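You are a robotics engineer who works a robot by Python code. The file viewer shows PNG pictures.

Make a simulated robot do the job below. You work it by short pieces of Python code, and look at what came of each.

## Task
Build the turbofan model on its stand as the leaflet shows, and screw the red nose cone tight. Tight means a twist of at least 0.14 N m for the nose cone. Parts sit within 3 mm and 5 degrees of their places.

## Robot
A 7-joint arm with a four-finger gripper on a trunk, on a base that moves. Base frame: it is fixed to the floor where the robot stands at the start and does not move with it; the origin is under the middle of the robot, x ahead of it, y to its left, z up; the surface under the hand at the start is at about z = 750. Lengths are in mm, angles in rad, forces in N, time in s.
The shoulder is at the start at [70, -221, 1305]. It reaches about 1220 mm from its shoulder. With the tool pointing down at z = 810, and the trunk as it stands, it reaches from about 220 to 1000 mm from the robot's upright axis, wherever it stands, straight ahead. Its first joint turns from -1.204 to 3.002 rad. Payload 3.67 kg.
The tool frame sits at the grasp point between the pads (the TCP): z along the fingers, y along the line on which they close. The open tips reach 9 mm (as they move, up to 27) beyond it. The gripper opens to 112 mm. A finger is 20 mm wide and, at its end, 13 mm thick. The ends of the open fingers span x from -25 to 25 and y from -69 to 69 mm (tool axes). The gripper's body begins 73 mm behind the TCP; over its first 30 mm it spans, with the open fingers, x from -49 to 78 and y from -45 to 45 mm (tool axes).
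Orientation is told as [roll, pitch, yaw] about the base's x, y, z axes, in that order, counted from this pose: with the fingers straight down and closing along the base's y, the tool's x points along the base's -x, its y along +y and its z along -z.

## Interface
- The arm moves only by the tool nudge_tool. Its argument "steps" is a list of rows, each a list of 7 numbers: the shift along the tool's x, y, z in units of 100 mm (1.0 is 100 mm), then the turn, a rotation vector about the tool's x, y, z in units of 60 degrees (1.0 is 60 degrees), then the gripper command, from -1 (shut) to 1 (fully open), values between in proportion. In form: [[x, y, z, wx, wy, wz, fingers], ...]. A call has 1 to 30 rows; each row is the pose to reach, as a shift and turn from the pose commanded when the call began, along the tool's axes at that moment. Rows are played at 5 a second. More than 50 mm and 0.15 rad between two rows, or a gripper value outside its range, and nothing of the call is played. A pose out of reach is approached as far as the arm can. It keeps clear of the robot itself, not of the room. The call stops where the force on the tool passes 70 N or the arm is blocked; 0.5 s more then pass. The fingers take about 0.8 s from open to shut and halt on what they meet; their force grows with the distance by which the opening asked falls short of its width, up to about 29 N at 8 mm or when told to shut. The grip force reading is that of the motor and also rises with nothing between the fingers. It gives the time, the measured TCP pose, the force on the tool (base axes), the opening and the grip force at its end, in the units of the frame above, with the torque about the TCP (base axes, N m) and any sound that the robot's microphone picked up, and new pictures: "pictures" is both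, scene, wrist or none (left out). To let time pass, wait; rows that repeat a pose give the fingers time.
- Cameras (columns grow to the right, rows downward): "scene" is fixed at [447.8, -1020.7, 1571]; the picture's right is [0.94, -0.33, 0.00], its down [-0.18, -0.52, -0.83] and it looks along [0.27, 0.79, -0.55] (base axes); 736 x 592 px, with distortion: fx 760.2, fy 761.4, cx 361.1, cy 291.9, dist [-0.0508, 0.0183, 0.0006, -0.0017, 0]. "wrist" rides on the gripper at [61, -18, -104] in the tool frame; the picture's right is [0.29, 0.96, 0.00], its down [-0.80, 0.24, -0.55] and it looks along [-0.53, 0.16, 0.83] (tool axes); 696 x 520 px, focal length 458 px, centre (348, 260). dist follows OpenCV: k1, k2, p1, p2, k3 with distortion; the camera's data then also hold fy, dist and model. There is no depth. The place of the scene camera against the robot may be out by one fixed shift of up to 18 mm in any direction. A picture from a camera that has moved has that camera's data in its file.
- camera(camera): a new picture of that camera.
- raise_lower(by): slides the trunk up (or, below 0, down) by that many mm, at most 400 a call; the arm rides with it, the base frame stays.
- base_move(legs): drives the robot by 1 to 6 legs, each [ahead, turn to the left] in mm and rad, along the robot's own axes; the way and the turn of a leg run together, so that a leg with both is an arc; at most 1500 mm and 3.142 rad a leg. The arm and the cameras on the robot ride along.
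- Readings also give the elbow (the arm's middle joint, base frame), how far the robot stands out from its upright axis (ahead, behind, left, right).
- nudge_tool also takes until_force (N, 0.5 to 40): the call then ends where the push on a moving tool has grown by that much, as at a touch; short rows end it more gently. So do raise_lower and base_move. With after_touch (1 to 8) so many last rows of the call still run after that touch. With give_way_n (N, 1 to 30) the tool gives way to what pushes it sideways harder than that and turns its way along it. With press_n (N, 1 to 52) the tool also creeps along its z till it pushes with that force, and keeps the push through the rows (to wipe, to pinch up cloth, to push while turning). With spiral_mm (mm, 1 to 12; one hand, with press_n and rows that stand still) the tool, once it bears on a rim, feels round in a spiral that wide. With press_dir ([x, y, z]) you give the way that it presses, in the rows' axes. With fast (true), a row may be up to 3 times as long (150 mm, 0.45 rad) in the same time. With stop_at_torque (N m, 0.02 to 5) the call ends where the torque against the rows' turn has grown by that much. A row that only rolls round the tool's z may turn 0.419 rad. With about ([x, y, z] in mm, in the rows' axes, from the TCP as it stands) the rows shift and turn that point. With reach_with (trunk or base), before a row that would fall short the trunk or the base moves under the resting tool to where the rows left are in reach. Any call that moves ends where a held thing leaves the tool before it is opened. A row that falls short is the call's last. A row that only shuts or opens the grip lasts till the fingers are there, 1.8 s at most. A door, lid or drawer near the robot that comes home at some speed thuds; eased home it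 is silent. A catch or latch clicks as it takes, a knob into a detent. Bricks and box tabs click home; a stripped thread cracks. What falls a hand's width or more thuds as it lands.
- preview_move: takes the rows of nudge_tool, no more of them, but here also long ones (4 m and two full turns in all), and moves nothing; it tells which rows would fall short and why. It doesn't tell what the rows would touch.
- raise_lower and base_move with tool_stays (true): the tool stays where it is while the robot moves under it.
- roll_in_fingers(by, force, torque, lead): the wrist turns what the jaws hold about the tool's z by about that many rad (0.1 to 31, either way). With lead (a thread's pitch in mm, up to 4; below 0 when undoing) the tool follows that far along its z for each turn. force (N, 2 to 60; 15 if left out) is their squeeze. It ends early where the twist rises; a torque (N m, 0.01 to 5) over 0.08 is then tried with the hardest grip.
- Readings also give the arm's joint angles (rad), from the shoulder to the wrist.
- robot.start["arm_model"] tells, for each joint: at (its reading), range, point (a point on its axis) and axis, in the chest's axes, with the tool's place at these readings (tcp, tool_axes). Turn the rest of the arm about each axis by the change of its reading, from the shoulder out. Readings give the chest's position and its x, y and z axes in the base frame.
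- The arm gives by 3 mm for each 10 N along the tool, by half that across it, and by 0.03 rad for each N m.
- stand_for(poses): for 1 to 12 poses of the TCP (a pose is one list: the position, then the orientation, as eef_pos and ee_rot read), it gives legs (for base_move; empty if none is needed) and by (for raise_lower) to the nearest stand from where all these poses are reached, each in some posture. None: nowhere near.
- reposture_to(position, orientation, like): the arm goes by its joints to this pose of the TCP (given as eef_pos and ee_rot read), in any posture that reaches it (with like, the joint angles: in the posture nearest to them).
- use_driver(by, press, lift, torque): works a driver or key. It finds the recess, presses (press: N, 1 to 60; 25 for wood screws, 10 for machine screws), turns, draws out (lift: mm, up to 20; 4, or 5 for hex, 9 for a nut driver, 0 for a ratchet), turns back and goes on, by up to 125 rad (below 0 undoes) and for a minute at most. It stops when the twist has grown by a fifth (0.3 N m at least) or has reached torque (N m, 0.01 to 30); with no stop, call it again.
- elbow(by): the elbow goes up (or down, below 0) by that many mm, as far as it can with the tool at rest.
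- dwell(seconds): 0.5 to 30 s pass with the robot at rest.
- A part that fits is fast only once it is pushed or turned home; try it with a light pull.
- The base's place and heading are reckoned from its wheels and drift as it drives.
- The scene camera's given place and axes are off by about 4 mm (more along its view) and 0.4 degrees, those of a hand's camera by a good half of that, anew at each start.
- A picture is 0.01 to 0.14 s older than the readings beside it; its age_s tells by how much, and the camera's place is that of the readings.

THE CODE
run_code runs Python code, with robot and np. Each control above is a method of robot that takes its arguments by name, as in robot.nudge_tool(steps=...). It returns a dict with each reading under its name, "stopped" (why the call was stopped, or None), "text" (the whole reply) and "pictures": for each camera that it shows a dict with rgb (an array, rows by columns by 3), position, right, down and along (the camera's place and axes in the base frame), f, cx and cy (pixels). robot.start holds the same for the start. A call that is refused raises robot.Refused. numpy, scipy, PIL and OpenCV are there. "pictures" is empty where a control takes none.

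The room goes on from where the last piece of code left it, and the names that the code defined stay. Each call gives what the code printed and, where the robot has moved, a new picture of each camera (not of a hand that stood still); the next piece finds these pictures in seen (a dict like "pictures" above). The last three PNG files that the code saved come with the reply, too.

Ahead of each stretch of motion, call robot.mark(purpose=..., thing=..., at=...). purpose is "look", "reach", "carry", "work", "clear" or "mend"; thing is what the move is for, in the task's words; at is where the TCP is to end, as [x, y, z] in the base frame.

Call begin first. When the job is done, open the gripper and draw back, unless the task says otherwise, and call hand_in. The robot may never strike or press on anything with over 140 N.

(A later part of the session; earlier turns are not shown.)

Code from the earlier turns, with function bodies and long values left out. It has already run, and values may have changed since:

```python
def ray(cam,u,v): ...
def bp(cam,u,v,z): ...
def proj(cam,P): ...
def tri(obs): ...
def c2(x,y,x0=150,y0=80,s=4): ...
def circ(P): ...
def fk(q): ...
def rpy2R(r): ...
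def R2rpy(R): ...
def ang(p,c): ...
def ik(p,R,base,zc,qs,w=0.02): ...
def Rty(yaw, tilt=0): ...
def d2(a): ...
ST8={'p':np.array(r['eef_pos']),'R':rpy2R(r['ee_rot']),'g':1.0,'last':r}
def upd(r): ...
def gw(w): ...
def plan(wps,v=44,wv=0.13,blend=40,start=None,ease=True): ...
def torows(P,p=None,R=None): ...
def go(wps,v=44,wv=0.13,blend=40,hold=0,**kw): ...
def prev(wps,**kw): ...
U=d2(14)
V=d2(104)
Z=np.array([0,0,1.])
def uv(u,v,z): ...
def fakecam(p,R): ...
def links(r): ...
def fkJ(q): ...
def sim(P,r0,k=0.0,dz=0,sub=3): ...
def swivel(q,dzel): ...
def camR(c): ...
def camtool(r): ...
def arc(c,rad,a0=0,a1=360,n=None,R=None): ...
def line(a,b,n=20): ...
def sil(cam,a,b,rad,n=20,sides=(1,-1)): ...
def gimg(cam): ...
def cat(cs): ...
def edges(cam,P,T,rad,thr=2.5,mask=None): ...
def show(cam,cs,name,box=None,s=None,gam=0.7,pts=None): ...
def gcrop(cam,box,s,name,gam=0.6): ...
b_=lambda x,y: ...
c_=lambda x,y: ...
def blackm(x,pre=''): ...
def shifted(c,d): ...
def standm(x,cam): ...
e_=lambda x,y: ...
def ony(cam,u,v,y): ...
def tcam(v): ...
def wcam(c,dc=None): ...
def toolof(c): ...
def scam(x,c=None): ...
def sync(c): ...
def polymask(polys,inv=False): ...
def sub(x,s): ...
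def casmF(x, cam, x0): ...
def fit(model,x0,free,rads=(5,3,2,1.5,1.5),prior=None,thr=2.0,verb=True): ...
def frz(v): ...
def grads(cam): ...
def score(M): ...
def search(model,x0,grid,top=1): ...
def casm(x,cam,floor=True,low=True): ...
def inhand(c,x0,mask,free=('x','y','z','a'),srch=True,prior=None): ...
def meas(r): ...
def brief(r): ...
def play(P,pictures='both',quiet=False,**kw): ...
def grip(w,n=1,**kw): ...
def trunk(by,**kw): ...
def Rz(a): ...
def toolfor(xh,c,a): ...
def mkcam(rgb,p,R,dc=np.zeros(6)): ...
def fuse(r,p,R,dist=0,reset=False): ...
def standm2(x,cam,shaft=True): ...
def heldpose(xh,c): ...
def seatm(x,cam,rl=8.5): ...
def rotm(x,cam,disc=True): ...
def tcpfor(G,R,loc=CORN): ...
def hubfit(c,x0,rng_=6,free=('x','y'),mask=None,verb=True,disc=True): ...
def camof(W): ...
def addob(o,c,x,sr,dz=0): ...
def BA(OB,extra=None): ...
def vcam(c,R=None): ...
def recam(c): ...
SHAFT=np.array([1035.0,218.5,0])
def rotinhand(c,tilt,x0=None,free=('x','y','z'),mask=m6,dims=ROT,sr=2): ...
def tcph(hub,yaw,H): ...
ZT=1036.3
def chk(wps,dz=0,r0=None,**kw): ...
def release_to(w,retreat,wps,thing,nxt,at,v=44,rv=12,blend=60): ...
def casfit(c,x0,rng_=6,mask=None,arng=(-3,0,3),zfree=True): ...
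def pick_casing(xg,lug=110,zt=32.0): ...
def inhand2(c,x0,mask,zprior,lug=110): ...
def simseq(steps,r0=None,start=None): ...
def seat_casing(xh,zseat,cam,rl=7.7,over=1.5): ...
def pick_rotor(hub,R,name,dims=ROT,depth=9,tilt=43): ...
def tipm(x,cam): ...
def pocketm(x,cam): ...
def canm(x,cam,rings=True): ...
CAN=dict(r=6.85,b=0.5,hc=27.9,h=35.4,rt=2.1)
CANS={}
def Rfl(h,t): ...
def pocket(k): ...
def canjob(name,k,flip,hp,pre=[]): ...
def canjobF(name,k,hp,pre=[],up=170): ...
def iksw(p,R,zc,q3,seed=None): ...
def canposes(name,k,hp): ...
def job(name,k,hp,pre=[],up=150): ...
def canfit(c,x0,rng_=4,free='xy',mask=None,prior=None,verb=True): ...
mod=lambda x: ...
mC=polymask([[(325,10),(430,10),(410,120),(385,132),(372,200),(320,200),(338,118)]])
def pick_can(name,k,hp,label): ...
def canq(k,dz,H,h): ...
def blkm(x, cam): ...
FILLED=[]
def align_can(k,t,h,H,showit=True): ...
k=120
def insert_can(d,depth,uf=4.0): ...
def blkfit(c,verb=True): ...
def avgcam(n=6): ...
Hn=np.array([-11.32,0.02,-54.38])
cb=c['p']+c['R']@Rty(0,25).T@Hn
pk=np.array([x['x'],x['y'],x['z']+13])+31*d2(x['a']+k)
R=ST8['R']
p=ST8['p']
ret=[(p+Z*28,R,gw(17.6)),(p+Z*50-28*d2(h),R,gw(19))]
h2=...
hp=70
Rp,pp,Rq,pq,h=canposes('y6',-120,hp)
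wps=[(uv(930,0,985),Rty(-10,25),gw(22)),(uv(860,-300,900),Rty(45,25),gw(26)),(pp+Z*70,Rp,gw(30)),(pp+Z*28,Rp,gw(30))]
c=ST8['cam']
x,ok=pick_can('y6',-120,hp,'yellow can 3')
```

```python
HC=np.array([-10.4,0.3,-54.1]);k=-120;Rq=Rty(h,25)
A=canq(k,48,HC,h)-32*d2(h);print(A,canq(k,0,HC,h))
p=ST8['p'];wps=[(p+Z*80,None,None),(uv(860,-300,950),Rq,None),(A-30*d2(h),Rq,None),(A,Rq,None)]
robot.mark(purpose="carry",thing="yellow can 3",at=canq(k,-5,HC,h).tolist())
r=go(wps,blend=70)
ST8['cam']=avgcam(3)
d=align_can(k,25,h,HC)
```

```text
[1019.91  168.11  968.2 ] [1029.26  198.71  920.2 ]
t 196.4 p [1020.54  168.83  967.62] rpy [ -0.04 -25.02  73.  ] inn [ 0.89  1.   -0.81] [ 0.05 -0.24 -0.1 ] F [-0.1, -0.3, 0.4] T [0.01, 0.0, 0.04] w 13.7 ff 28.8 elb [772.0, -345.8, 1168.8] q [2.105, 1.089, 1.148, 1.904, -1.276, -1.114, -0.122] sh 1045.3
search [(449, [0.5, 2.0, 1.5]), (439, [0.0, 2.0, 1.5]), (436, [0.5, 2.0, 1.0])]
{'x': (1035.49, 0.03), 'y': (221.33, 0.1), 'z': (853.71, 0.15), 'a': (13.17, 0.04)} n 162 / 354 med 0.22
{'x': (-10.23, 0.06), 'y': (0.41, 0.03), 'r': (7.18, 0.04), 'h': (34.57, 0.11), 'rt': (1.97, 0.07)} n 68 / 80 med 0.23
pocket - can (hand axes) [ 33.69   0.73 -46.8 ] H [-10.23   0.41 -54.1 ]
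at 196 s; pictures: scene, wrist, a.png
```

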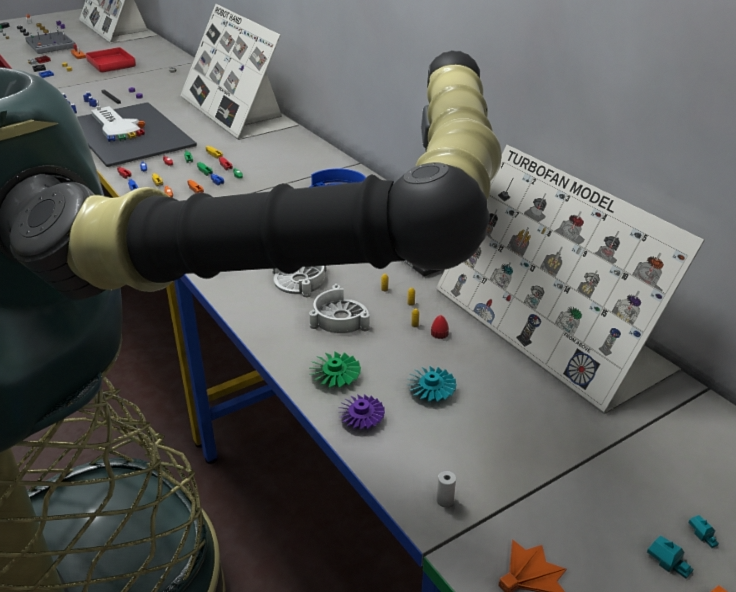

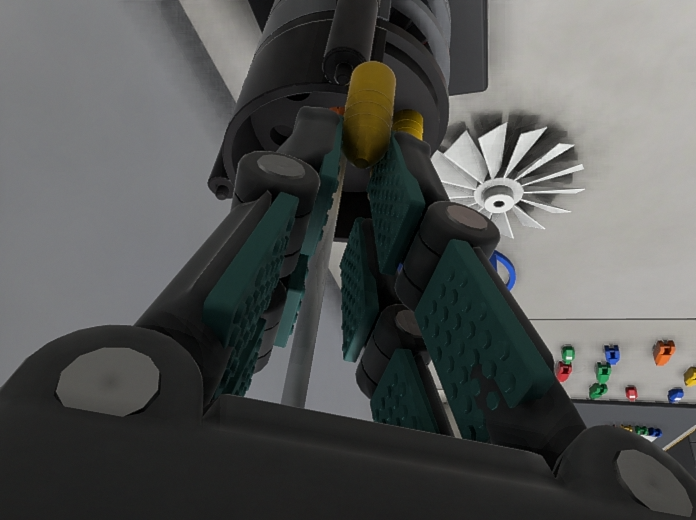

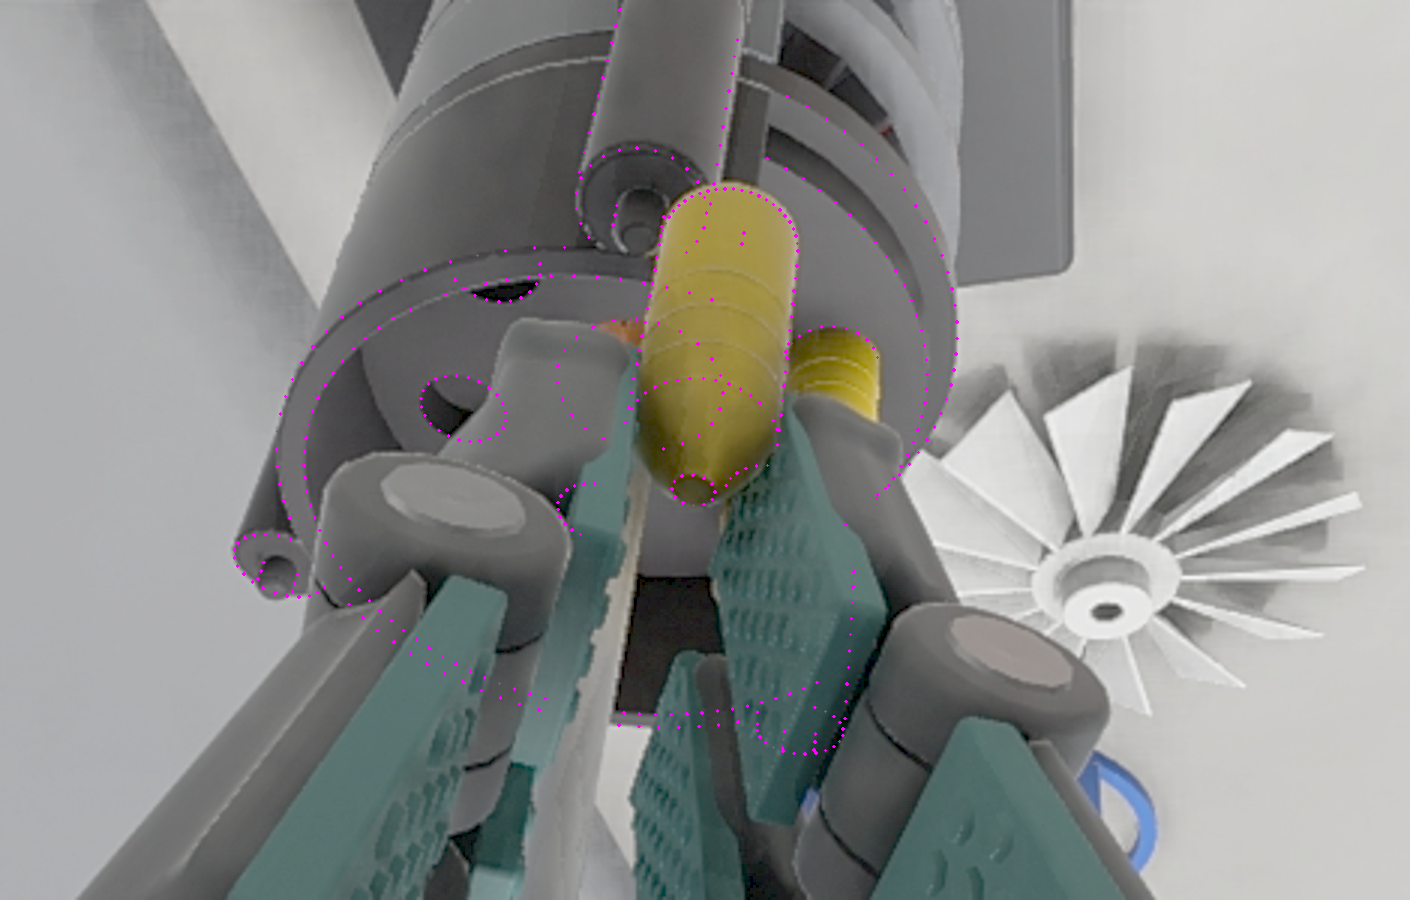

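```python
cv=vcam(ST8['cam'],Rty(0,25))
y=canfit(cv,dict(CAN,x=HC[0],y=HC[1],z=HC[2],rx=0,ry=0),0,['x','y','r','rx','h','rt'],mask=mC)
HN=np.array([y['x'],y['y'],y['z']])
def pk_can(k,t,h,HN,c=None):
    c=c or ST8['cam'];x,mq=blkfit(c);cb=c['p']+c['R']@Rty(0,t).T@HN
    pk=np.array([x['x'],x['y'],x['z']+13])+31*d2(x['a']+k);e=Rz(-h)@(pk-cb);print('pocket-can (hand)',e)
    show(c,mq(x)[0][1]+[arc(cb,7.0,n=30)],'a.png',box=(130,0,600,300),s=3,gam=0.45);return e,pk,cb
e,pk,cb=pk_can(k,25,h,HN)
T=ST8['p']+Rz(h)@(e+[-1.0,0,0])
r=go([(T+Z*45,Rq,None),(T+Z*4,Rq,None)],v=5,blend=10,until_force=3)
ST8['cam']=avgcam(3)
e,pk,cb=pk_can(k,25,h,HN);gcrop(ST8['cam'],(270,10,470,190),5,'b.png',0.5)
```

```text
{'x': (-10.22, 0.06), 'y': (0.47, 0.05), 'r': (7.17, 0.04), 'rx': (0.25, 0.15), 'h': (34.61, 0.1), 'rt': (1.97, 0.06)} n 67 / 80 med 0.21
search [(449, [0.5, 2.0, 1.5]), (439, [0.0, 2.0, 1.5]), (436, [0.5, 2.0, 1.0])]
{'x': (1035.49, 0.03), 'y': (221.33, 0.1), 'z': (853.71, 0.15), 'a': (13.17, 0.04)} n 162 / 354 med 0.22
pocket-can (hand) [ 33.69   0.68 -46.79]
t 200.1 p [1029.22  200.07  924.95] rpy [ -0.02 -25.02  73.  ] inn [-0.52 -0.49  0.28] [ 0.07 -0.16 -0.06] F [0.1, 0.0, -0.6] T [0.0, 0.01, -0.01] w 13.7 ff 29.4 elb [789.2, -318.2, 1164.8] q [2.053, 1.03, 1.121, 1.885, -1.311, -1.035, -0.096] sh 1042.9
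search [(411, [0.0, 2.0, 1.0]), (408, [0.0, 2.0, 1.5]), (402, [-0.5, 1.5, 1.5])]
{'x': (1035.27, 0.03), 'y': (221.75, 0.05), 'z': (853.27, 0.07), 'a': (12.65, 0.04)} n 156 / 345 med 0.31
pocket-can (hand) [ 1.62  0.39 -4.56]
at 200 s; pictures: scene, wrist, a.png, b.png
```

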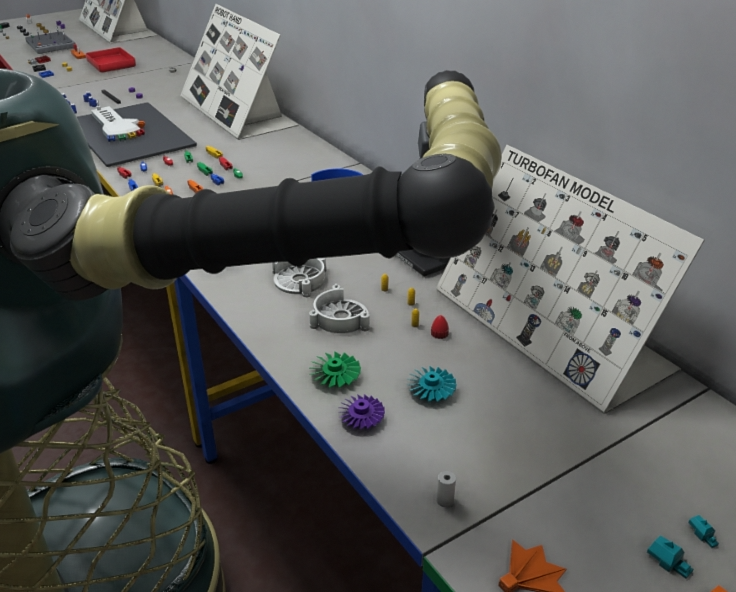

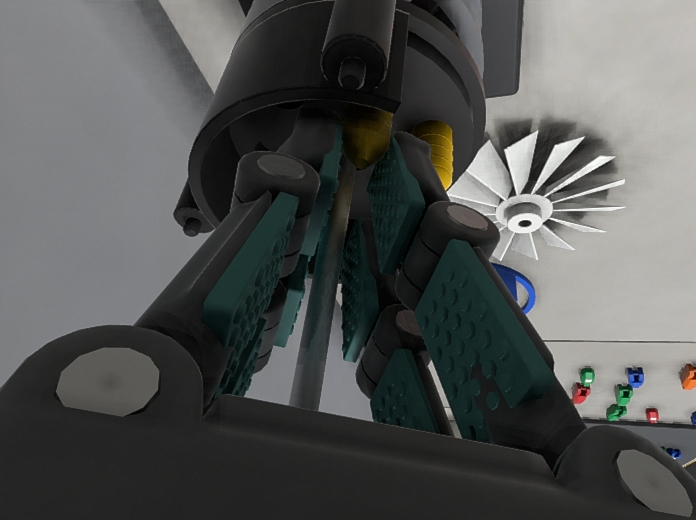

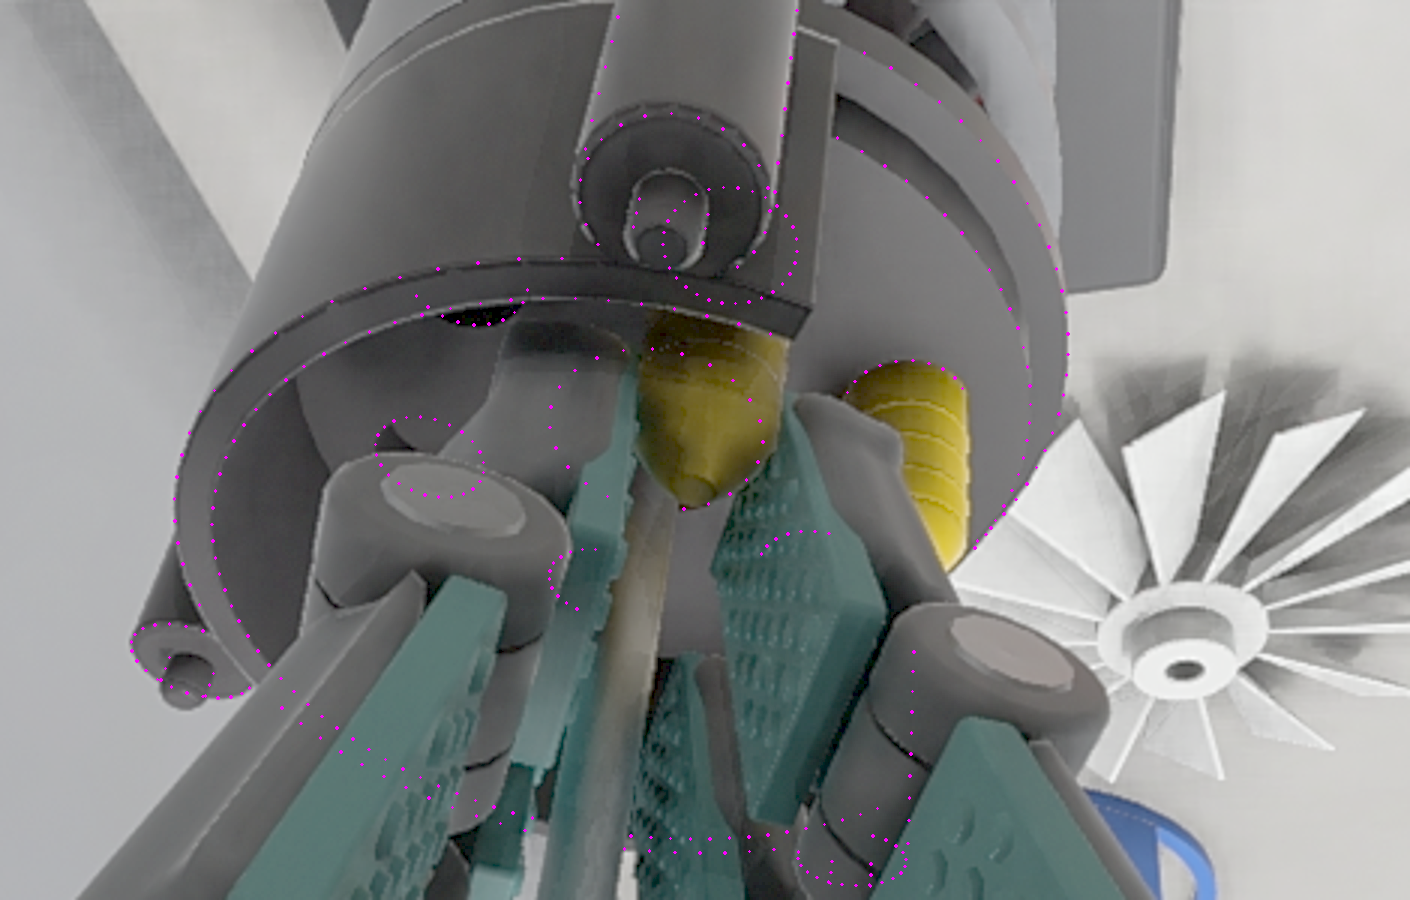

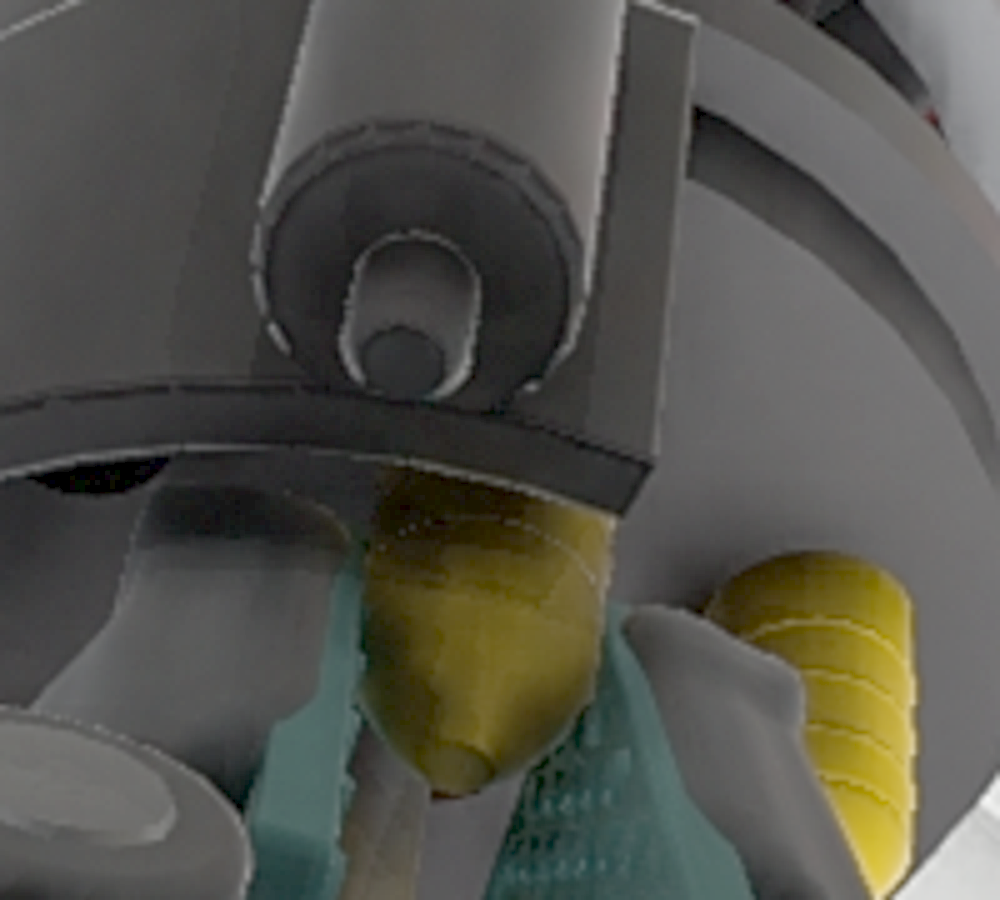

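```python
def slant_in(e,h,depth,slope=0.72,uf=6):
    R=ST8['R'];p0_=ST8['p']+Rz(h)@np.array(e,float);f=d2(h)
    W=[p0_+Z*1.6-f*0.6*slope,p0_+Z*0.7-f*0.7*slope,p0_+Z*0.1-f*0.1*slope,p0_-Z*0.5+f*0.45*slope,p0_-Z*1.2+f*0.3*slope]
    W+=[p0_-Z*z for z in np.linspace(1.2,depth,int(np.ceil((depth-1.2)/1.4))+1)[1:]]
    n0=int(np.ceil(np.linalg.norm(W[0]-ST8['p'])/1.5));W=[ST8['p']+(W[0]-ST8['p'])*(i/n0) for i in range(1,n0)]+W
    r=play([(w,R,ST8['g']) for w in W],until_force=uf);print('depth',p0_[2]-ST8['p'][2]);gcrop(ST8['cam'],(270,20,470,200),5,'b.png',0.5);return r
r=slant_in([1.0,0.39,-4.05],h,5.0)
```

```text
t 202.2 p [1028.99  200.92  915.66] rpy [ -0.05 -25.03  73.01] inn [-0.45 -0.64 -0.72] [ 0.01 -0.14 -0.02] F [0.0, 1.1, -0.2] T [0.02, 0.01, -0.02] w 13.7 ff 28.8 elb [793.5, -318.3, 1165.4] q [2.046, 1.028, 1.112, 1.888, -1.319, -1.019, -0.094] sh 1042.9
depth 5.245239965187011
at 202 s; pictures: scene, wrist, b.png
```

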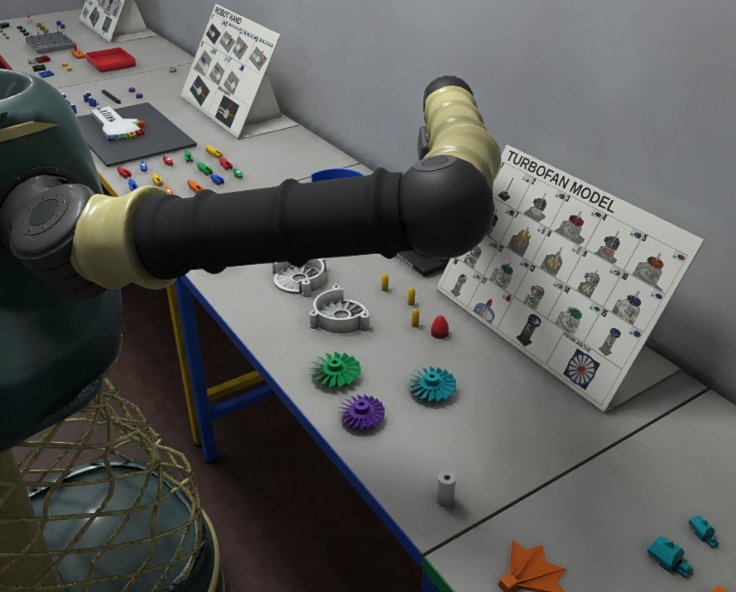

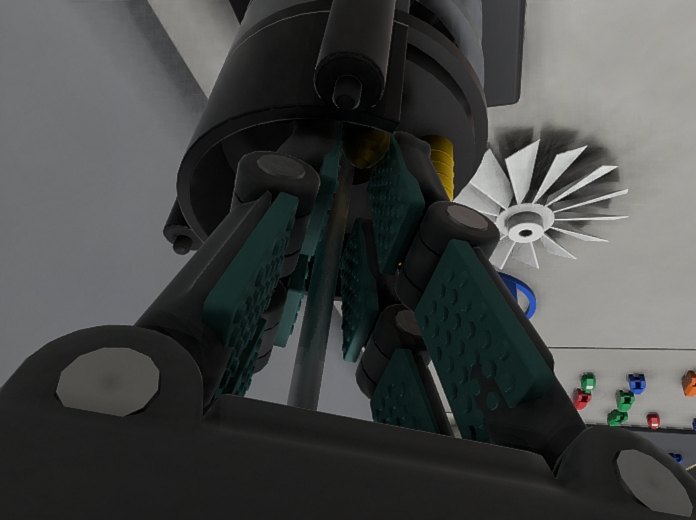

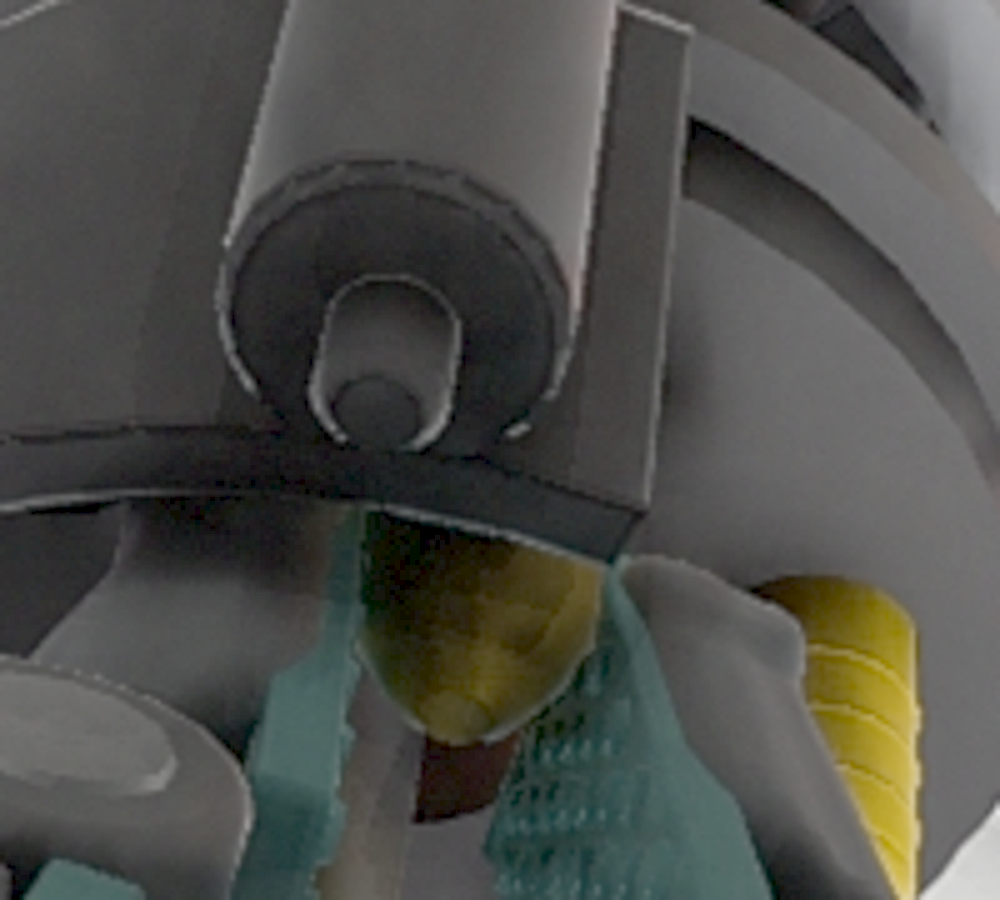

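```python
R=ST8['R'];p=ST8['p']
ret=[(p+Z*28,R,gw(17.6)),(p+Z*50-28*d2(h),R,gw(19))]
def backseq(name,k,hp,first,st=None,rr=None,up=150,el=None):
    Rp,pp,Rq,pq,h=canposes(name,k,hp)
    top=pq+Z*176
    steps=[('go',first+[(pp+Z*70,Rp,gw(30)),(pp+Z*26,Rp,gw(30))]),('go',[(pp,Rp,None)]),('trunk',up)]+([('elbow',el)] if el else [])+[('go',[(top-70*U,Rq,None),(top,Rq,None)]),('trunk',-165),('go',[(pq-Z*4,Rq,None)])]
    return simseq(steps,rr,st)
for hp in (73,85):
    print(hp);rr,st=backseq('y4',60,hp,ret+[(np.array([960,80,950.]),Rty(76,40),gw(26))])
print('y3');Rq=st[1]
for tu in (160,):
  rr2,st2=simseq([('trunk',tu)],rr,st)
  rr2,st2=backseq('y3',0,78,[(st2[0]-70*U+Z*10,Rq,None)],st2,rr2,up=0)
```

```text
73
10 rows; elbow max (667, -520, 1171) min (357, -640, 981) end (359, -640, 981) q [ 2.02  1.81  0.95  2.22 -1.03 -0.57 -0.86] margins [0.85 0.75 1.42 0.28 1.57 0.91 2.14] err 0.0
1 rows; elbow max (363, -640, 982) min (363, -640, 982) end (363, -640, 982) q [ 2.02  1.8   0.89  2.21 -1.01 -0.53 -0.92] margins [0.95 0.76 1.67 0.31 1.86 1.47 2.08] err 0.0
trunk 150 elbow z 1132.0
10 rows; elbow max (625, -561, 1275) min (383, -640, 1142) end (651, -544, 1272) q [ 1.98  1.16  1.09  1.97 -1.18 -0.35 -0.32] margins [0.89 0.8  1.48 0.29 1.48 1.5  2.14] err 0.0
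trunk -165 elbow z 1107.0
1 rows; elbow max (653, -543, 1103) min (653, -543, 1103) end (653, -543, 1103) q [ 1.96  1.15  1.08  1.97 -1.18 -0.33 -0.33] margins [1.   1.41 1.49 0.55 1.68 1.68 2.67] err 0.0
85
10 rows; elbow max (688, -502, 1171) min (388, -641, 997) end (390, -640, 998) q [ 2.01  1.75  0.96  2.12 -0.77 -0.74 -1.17] margins [0.85 0.81 1.41 0.36 1.57 0.91 1.83] err 0.0
1 rows; elbow max (395, -640, 999) min (395, -640, 999) end (395, -640, 999) q [ 1.99  1.73  0.91  2.11 -0.74 -0.7  -1.24] margins [0.97 0.83 1.66 0.41 2.12 1.3  1.76] err 0.0
trunk 150 elbow z 1149.0
10 rows; elbow max (625, -558, 1290) min (410, -639, 1156) end (651, -542, 1284) q [ 2.03  1.14  1.02  1.97 -1.13 -0.32 -0.35] margins [0.82 0.86 1.54 0.35 1.56 1.35 1.82] err 0.0
trunk -165 elbow z 1119.0
1 rows; elbow max (653, -541, 1114) min (653, -541, 1114) end (653, -541, 1114) q [ 2.01  1.14  1.02  1.97 -1.14 -0.3  -0.36] margins [0.96 1.42 1.55 0.55 1.73 1.7  2.64] err 0.0
y3
trunk 160 elbow z 1274.0
11 rows; elbow max (618, -562, 1284) min (504, -622, 1169) end (504, -622, 1169) q [ 1.61  1.5   0.98  2.06 -0.36 -0.29 -1.65] margins [0.82 1.03 1.59 0.35 1.53 1.69 1.35] err 0.0
1 rows; elbow max (516, -617, 1164) min (516, -617, 1164) end (516, -617, 1164) q [ 1.52  1.47  1.01  2.03 -0.21 -0.28 -1.82] margins [1.45 1.09 1.55 0.48 2.65 1.73 1.18] err 0.0
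trunk 0 elbow z 1164.0
12 rows; elbow max (684, -382, 1499) min (513, -619, 1168) end (697, -370, 1493) q [ 2.44  0.64  0.49  2.17  0.59  0.97 -1.04] margins [0.48 1.05 1.59 0.14 2.27 0.96 1.31] err 0.0
trunk -165 elbow z 1328.0
1 rows; elbow max (706, -370, 1319) min (706, -370, 1319) end (706, -370, 1319) q [ 2.41  0.65  0.49  2.17  0.56  0.99 -1.02] margins [0.55 1.05 2.07 0.35 2.3  1.02 1.98] err 0.0
at 202 s; pictures: none, as the robot has not moved
```

```python
FILLED.append(-120)
hp=85;k=60;Rp,pp,Rq,pq,h=canposes('y4',k,hp)
wps=[(np.array([960,80,950.]),Rty(76,40),gw(24)),(pp+Z*70,Rp,gw(27)),(pp+Z*26,Rp,gw(27))]
r=release_to(17.6,ret,wps,"yellow can 3","yellow can 4",pp,rv=10,blend=60)
c=ST8['cam'];x=canfit(c,dict(CAN,x=CANS['y4'][0],y=CANS['y4'][1],z=750),3,'xy');show(c,canm(x,c),'a.png',gam=0.9,s=6)
```

```text
t 203.1 p [1029.02  200.93  915.59] rpy [ -0.06 -25.04  73.  ] inn [ 0.21  0.08 -0.36] [ 0.03 -0.13 -0.06] F [0.5, -0.7, 0.4] T [0.02, -0.03, 0.01] w 17.3 ff 0.1 elb [793.5, -318.3, 1165.4] q [2.046, 1.028, 1.112, 1.887, -1.318, -1.019, -0.094] sh 1042.9
   > mean force: [-0.14, 0.25, 0.53]
t 206.9 p [905.39 -12.82 831.35] rpy [  0.14 -61.99  84.9 ] inn [0.36 0.06 0.66] [-0.05  0.45  0.16] F [0.0, 0.6, -0.9] T [0.0, 0.02, 0.03] w 26.4 ff 0.0 elb [533.6, -526.9, 1001.1] q [1.993, 1.744, 0.97, 2.119, -0.764, -0.745, -1.173] sh 1042.6
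search [(103, [np.float64(0.0), np.float64(2.0)]), (103, [np.float64(0.5), np.float64(1.5)]), (100, [np.float64(0.5), np.float64(2.0)])]
{'x': (906.35, 0.04), 'y': (-0.9, 0.11)} n 39 / 80 med 0.3
at 207 s; pictures: scene, wrist, a.png
```

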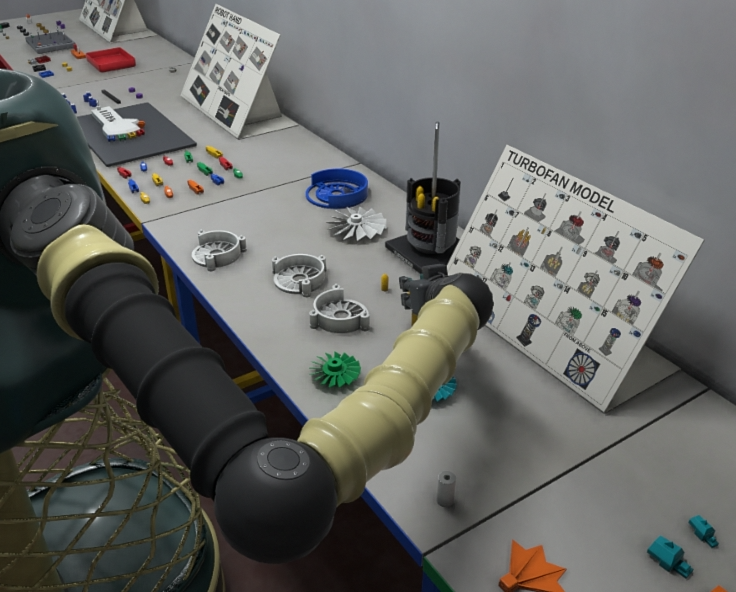

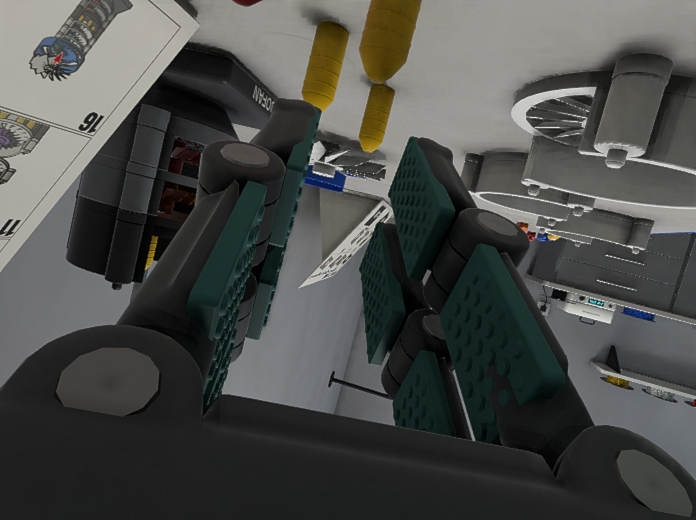

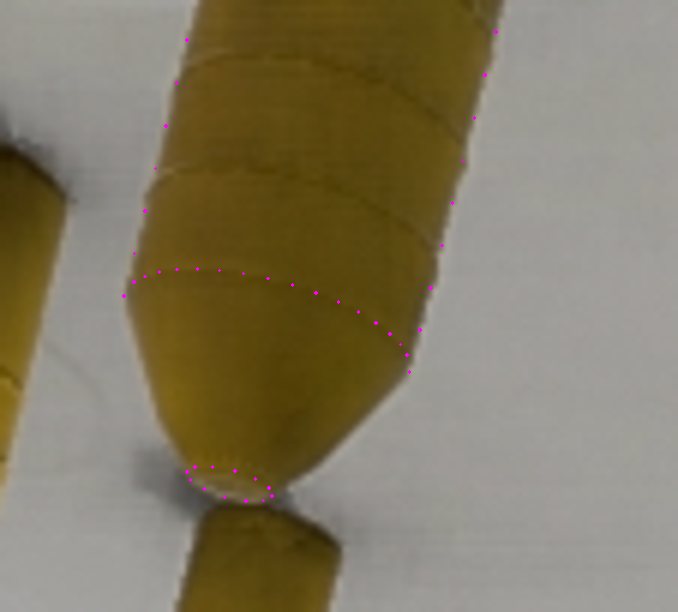

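```python
for n in ('y3','y2'):
    y=canfit(c,dict(CAN,x=CANS[n][0],y=CANS[n][1],z=750,r=6.9),2,'xy');print(n,CANS[n])
CAN['r']=6.9
CANS['y4']=np.array([906.3,-1.6,750.])
def pick_can2(name,k,hp,w=25):
    Rp,pp,Rq,pq,h=canposes(name,k,hp);t=62
    r=go([(pp+Z*12,Rp,gw(w)),(pp,Rp,gw(w))],v=4.5,blend=4,until_force=2.5);c=ST8['cam']=avgcam(3)
    cv=vcam(c,Rty(0,t));want=Rz(-hp)@(CANS[name]-pp)
    x=canfit(cv,dict(CAN,x=want[0],y=want[1],z=want[2]),2.5,'xyz',mask=mC)
    e=np.array([x['x'],x['y'],x['z']])-want;print('can error',e,'want',want,'table at',750-ST8['p'][2])
    show(cv,canm(x,cv),'a.png',gam=0.8,s=5);return x,e,r
x,e,r=pick_can2('y4',k,hp)
```

```text
search [(197, [np.float64(0.0), np.float64(0.5)]), (196, [np.float64(0.0), np.float64(1.0)]), (196, [np.float64(-0.5), np.float64(-1.0)])]
{'x': (926.03, 0.06), 'y': (62.6, 0.18)} n 65 / 80 med 0.36
y3 [925.87  62.52 750.  ]
search [(223, [np.float64(-0.5), np.float64(0.0)]), (222, [np.float64(-0.5), np.float64(0.5)]), (222, [np.float64(-0.5), np.float64(1.0)])]
{'x': (896.32, 0.08), 'y': (123.21, 0.22)} n 76 / 80 med 0.35
y2 [896.38 123.46 750.  ]
t 209.0 p [905.46 -11.48 805.54] rpy [  0.03 -61.97  85.02] inn [0.11 0.45 1.39] [-0.19  0.12  0.32] F [-0.3, 0.1, 0.6] T [-0.03, -0.01, 0.0] w 25.2 ff 0.1 elb [537.3, -524.3, 1002.6] q [1.984, 1.731, 0.918, 2.107, -0.742, -0.707, -1.239] sh 1042.6
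search [(188, [np.float64(-1.5), np.float64(0.0)]), (186, [np.float64(-2.0), np.float64(-0.5)]), (183, [np.float64(-1.0), np.float64(0.0)])]
{'x': (8.44, 0.26), 'y': (-0.12, 0.06), 'z': (-54.96, 0.06)} n 66 / 80 med 0.26
can error [-1.64 -0.12  0.09] want [ 10.08   0.   -55.05] table at -55.53541004642727
at 209 s; pictures: scene, wrist, a.png
```

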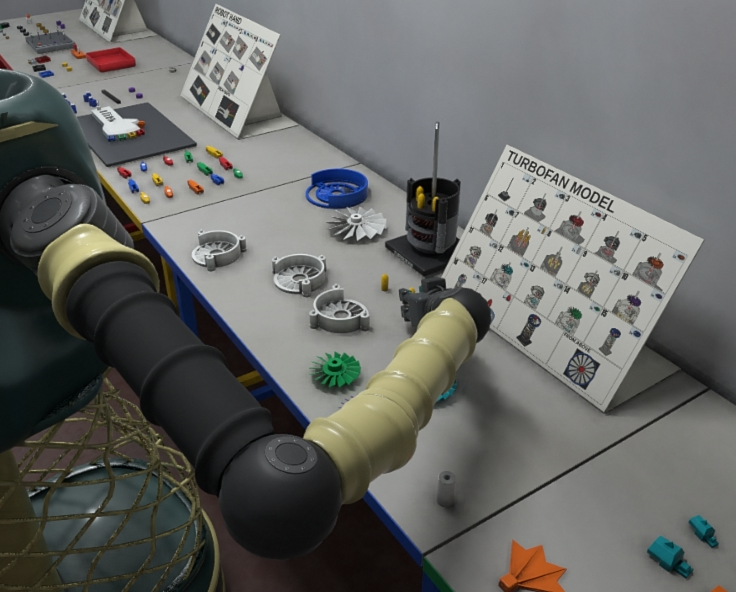

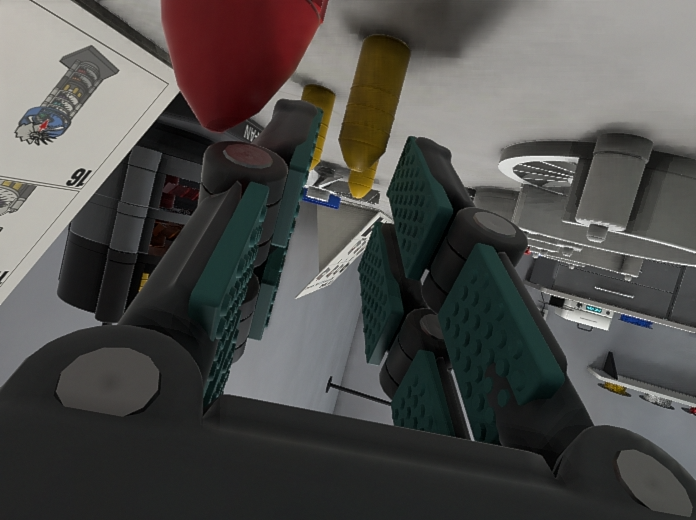

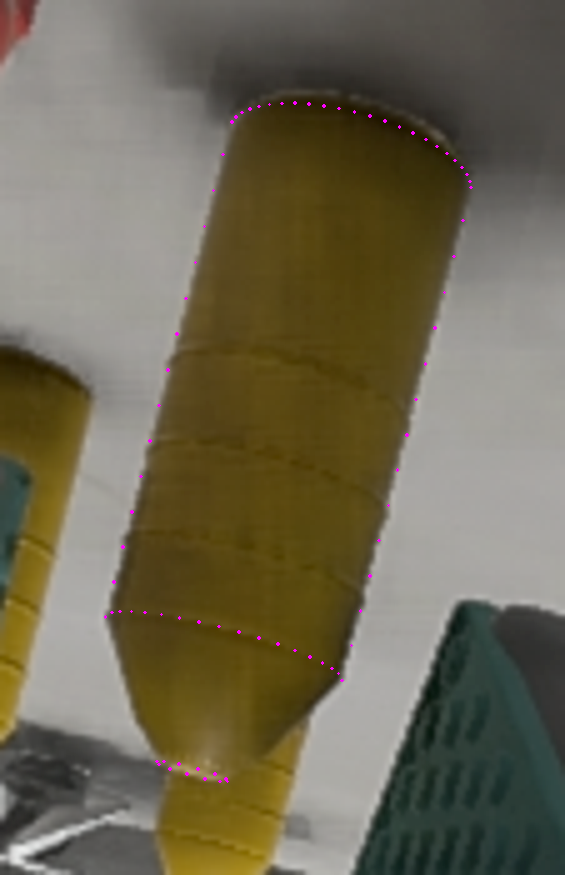

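```python
pn=ST8['p']-0.6*d2(hp);r=play([(pn,ST8['R'],gw(22)),(pn,ST8['R'],-1.0)],pictures='none',quiet=True);r=grip(None)
ST8['cam']=avgcam(3);cv=vcam(ST8['cam'],Rty(0,62))
x=canfit(cv,dict(x,y=0),1.5,'xyz',mask=mC);print('table',750-ST8['p'][2]);show(cv,canm(x,cv),'a.png',gam=0.8,s=5)
HC=np.array([x['x'],x['y'],x['z']])
```

```text
t 210.0 p [905.25 -12.28 805.69] rpy [  0.12 -61.98  84.96] inn [-0.61 -0.16  0.48] [0.03 0.16 0.1 ] F [0.2, 0.4, 0.2] T [0.0, -0.03, 0.0] w 14.2 ff 28.6 elb [537.3, -524.3, 1002.6] q [1.984, 1.733, 0.918, 2.107, -0.74, -0.709, -1.241] sh 1042.6
   > mean force: [0.4, 0.02, 0.17]
search [(189, [0.0, 0.0]), (185, [-0.5, 0.0]), (182, [0.0, -0.5])]
{'x': (7.87, 0.22), 'y': (-0.31, 0.05), 'z': (-54.84, 0.06)} n 72 / 80 med 0.39
table -55.687150316075076
at 210 s; pictures: scene, wrist, a.png
```

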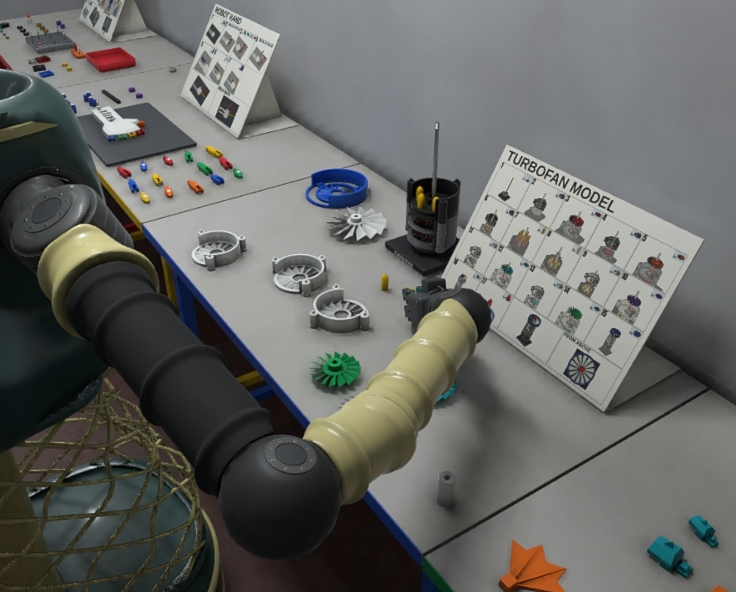

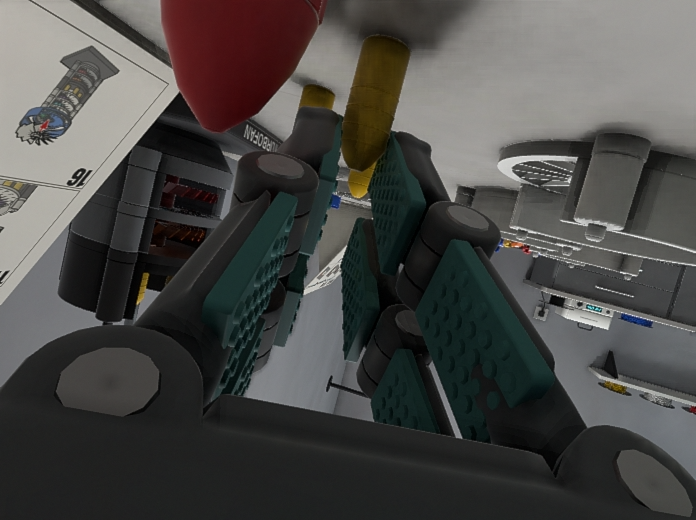

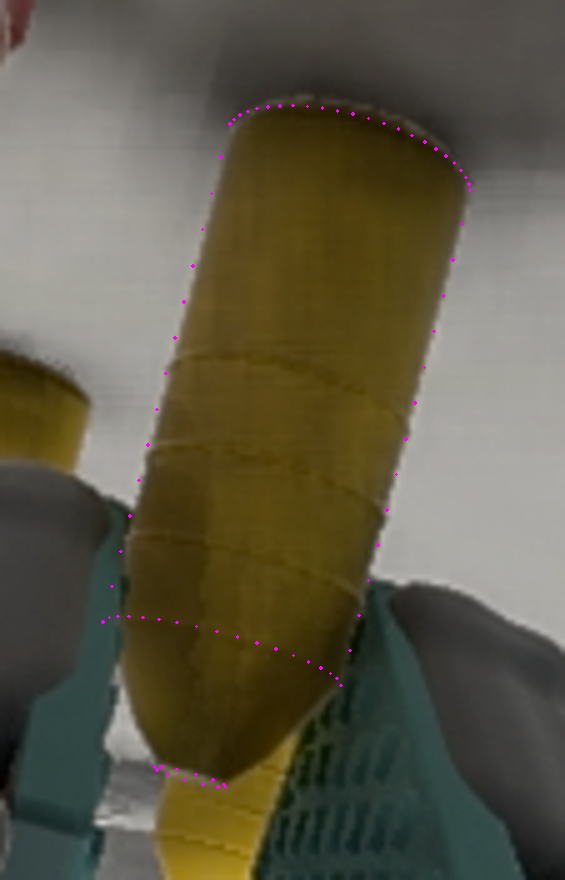

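```python
CONEC=ST8['cam']
HC=np.array([9.3,-0.05,-55.35]);Rq=Rty(h,62)
top=canq(k,178,HC,h);print(h,top)
robot.mark(purpose="carry",thing="yellow can 4",at=canq(k,-3.5,HC,h).tolist())
trunk(150)
r=go([(top-70*U,Rq,None),(top,Rq,None)],blend=60)
c=ST8['cam']=avgcam(3);cv=vcam(c,Rty(0,62))
x=canfit(cv,dict(CAN,x=HC[0],y=HC[1],z=HC[2],rx=0,ry=0),0,['x','y','z','r','rx'],mask=mC);
show(c,canm(dict(x,**dict(zip('xyz',c['p']+c['R']@Rty(0,62).T@np.array([x['x'],x['y'],x['z']])))),c)+sil(c,SHAFT+Z*1000,SHAFT+Z*ZT,3.9,10),'a.png',box=(280,0,480,200),s=5,gam=0.8)
```

```text
73 [1041.3   239.27 1099.45]
t 212.4 p [905.31 -12.81 955.35] rpy [  0.15 -61.96  84.93] inn [ 0.17 -1.55 -1.  ] [-0.12  0.11 -0.04] F [-0.2, 0.3, -0.2] T [0.02, 0.03, 0.04] w 14.2 ff 28.8 elb [537.9, -524.8, 1152.2] q [2.016, 1.735, 0.883, 2.105, -0.747, -0.709, -1.243] sh 1197.0
t 214.8 p [1041.21  239.1  1100.07] rpy [ -0.02 -61.98  73.02] inn [-0.16 -0.3   1.17] [-0.13 -0.03  0.02] F [-0.3, 0.1, -0.7] T [-0.01, -0.01, -0.02] w 14.2 ff 28.8 elb [761.0, -368.4, 1287.2] q [2.056, 1.138, 0.998, 1.967, -1.11, -0.319, -0.365] sh 1192.8
{'x': (7.34, 0.23), 'y': (-0.27, 0.05), 'z': (-54.82, 0.06), 'r': (6.7, 0.03), 'rx': (-0.03, 0.18)} n 66 / 80 med 0.2
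at 215 s; pictures: scene, wrist, a.png
```

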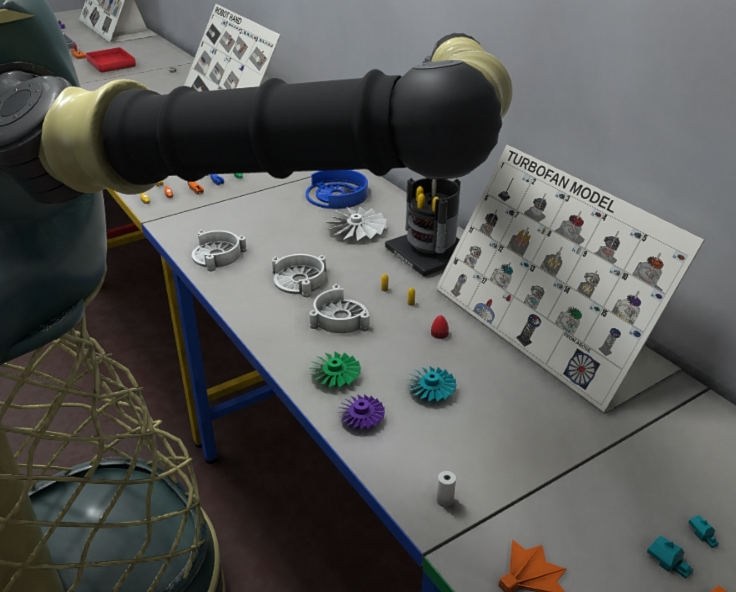

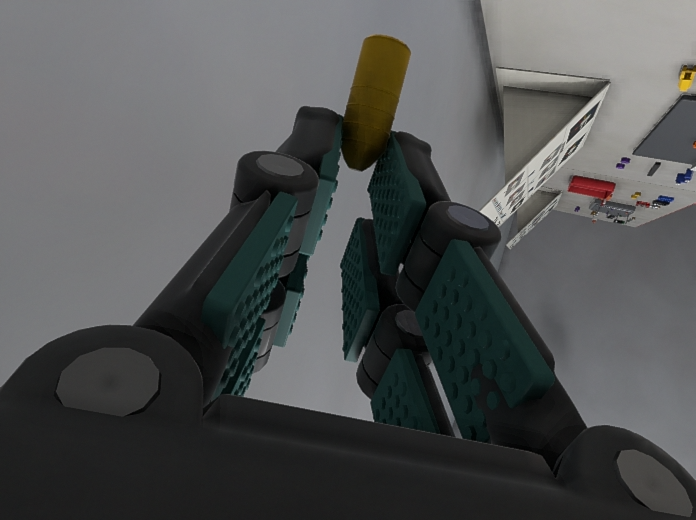

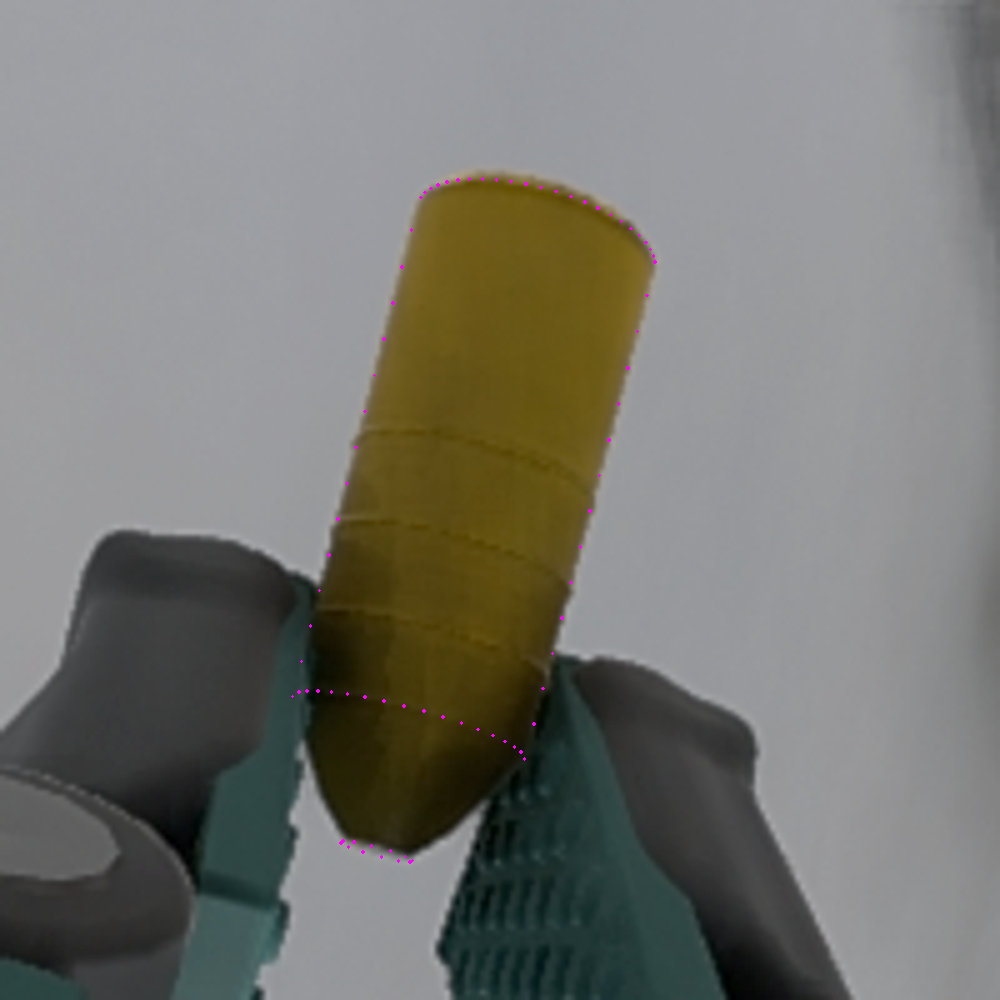

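```python
r=go([(canq(k,140,HC,h),Rq,None)],v=14)
c=ST8['cam']=avgcam(3)
def shaftfit(c,h,z0=1005,z1=1033,rng_=3):
    lat=d2(h+90)
    mod=lambda x:[(c,sil(c,SHAFT+lat*x['s']+Z*z0,SHAFT+lat*x['s']+Z*z1,x['r'],16))]
    x=search(mod,dict(s=0,r=3.9),{'s':np.arange(-rng_,rng_+.1,.3)});x=fit(mod,x,['s','r'],rads=(2,1.5,1.2),thr=1)
    e=Rz(-h)@(SHAFT+lat*x['s']-c['p']);print('shaft in hand axes',e[:2]);return x,mod,e
x,mod,e=shaftfit(c,h,1010,1033)
show(c,mod(x)[0][1],'a.png',box=(280,0,480,200),s=5,gam=0.8)
```

```text
t 216.0 p [1041.61  239.48 1061.39] rpy [ -0.03 -61.98  73.03] inn [ 0.82  0.55 -0.16] [-0.19 -0.05  0.  ] F [0.4, 0.4, -0.6] T [-0.02, 0.02, 0.06] w 14.2 ff 28.8 elb [770.0, -362.4, 1274.4] q [1.977, 1.14, 1.012, 1.965, -1.143, -0.276, -0.382] sh 1195.9
search [(105, [0.9]), (91, [0.6]), (86, [1.2])]
{'s': (0.92, 0.03), 'r': (3.94, 0.03)} n 27 / 32 med 0.27
shaft in hand axes [-21.99   1.11]
at 216 s; pictures: scene, wrist, a.png
```

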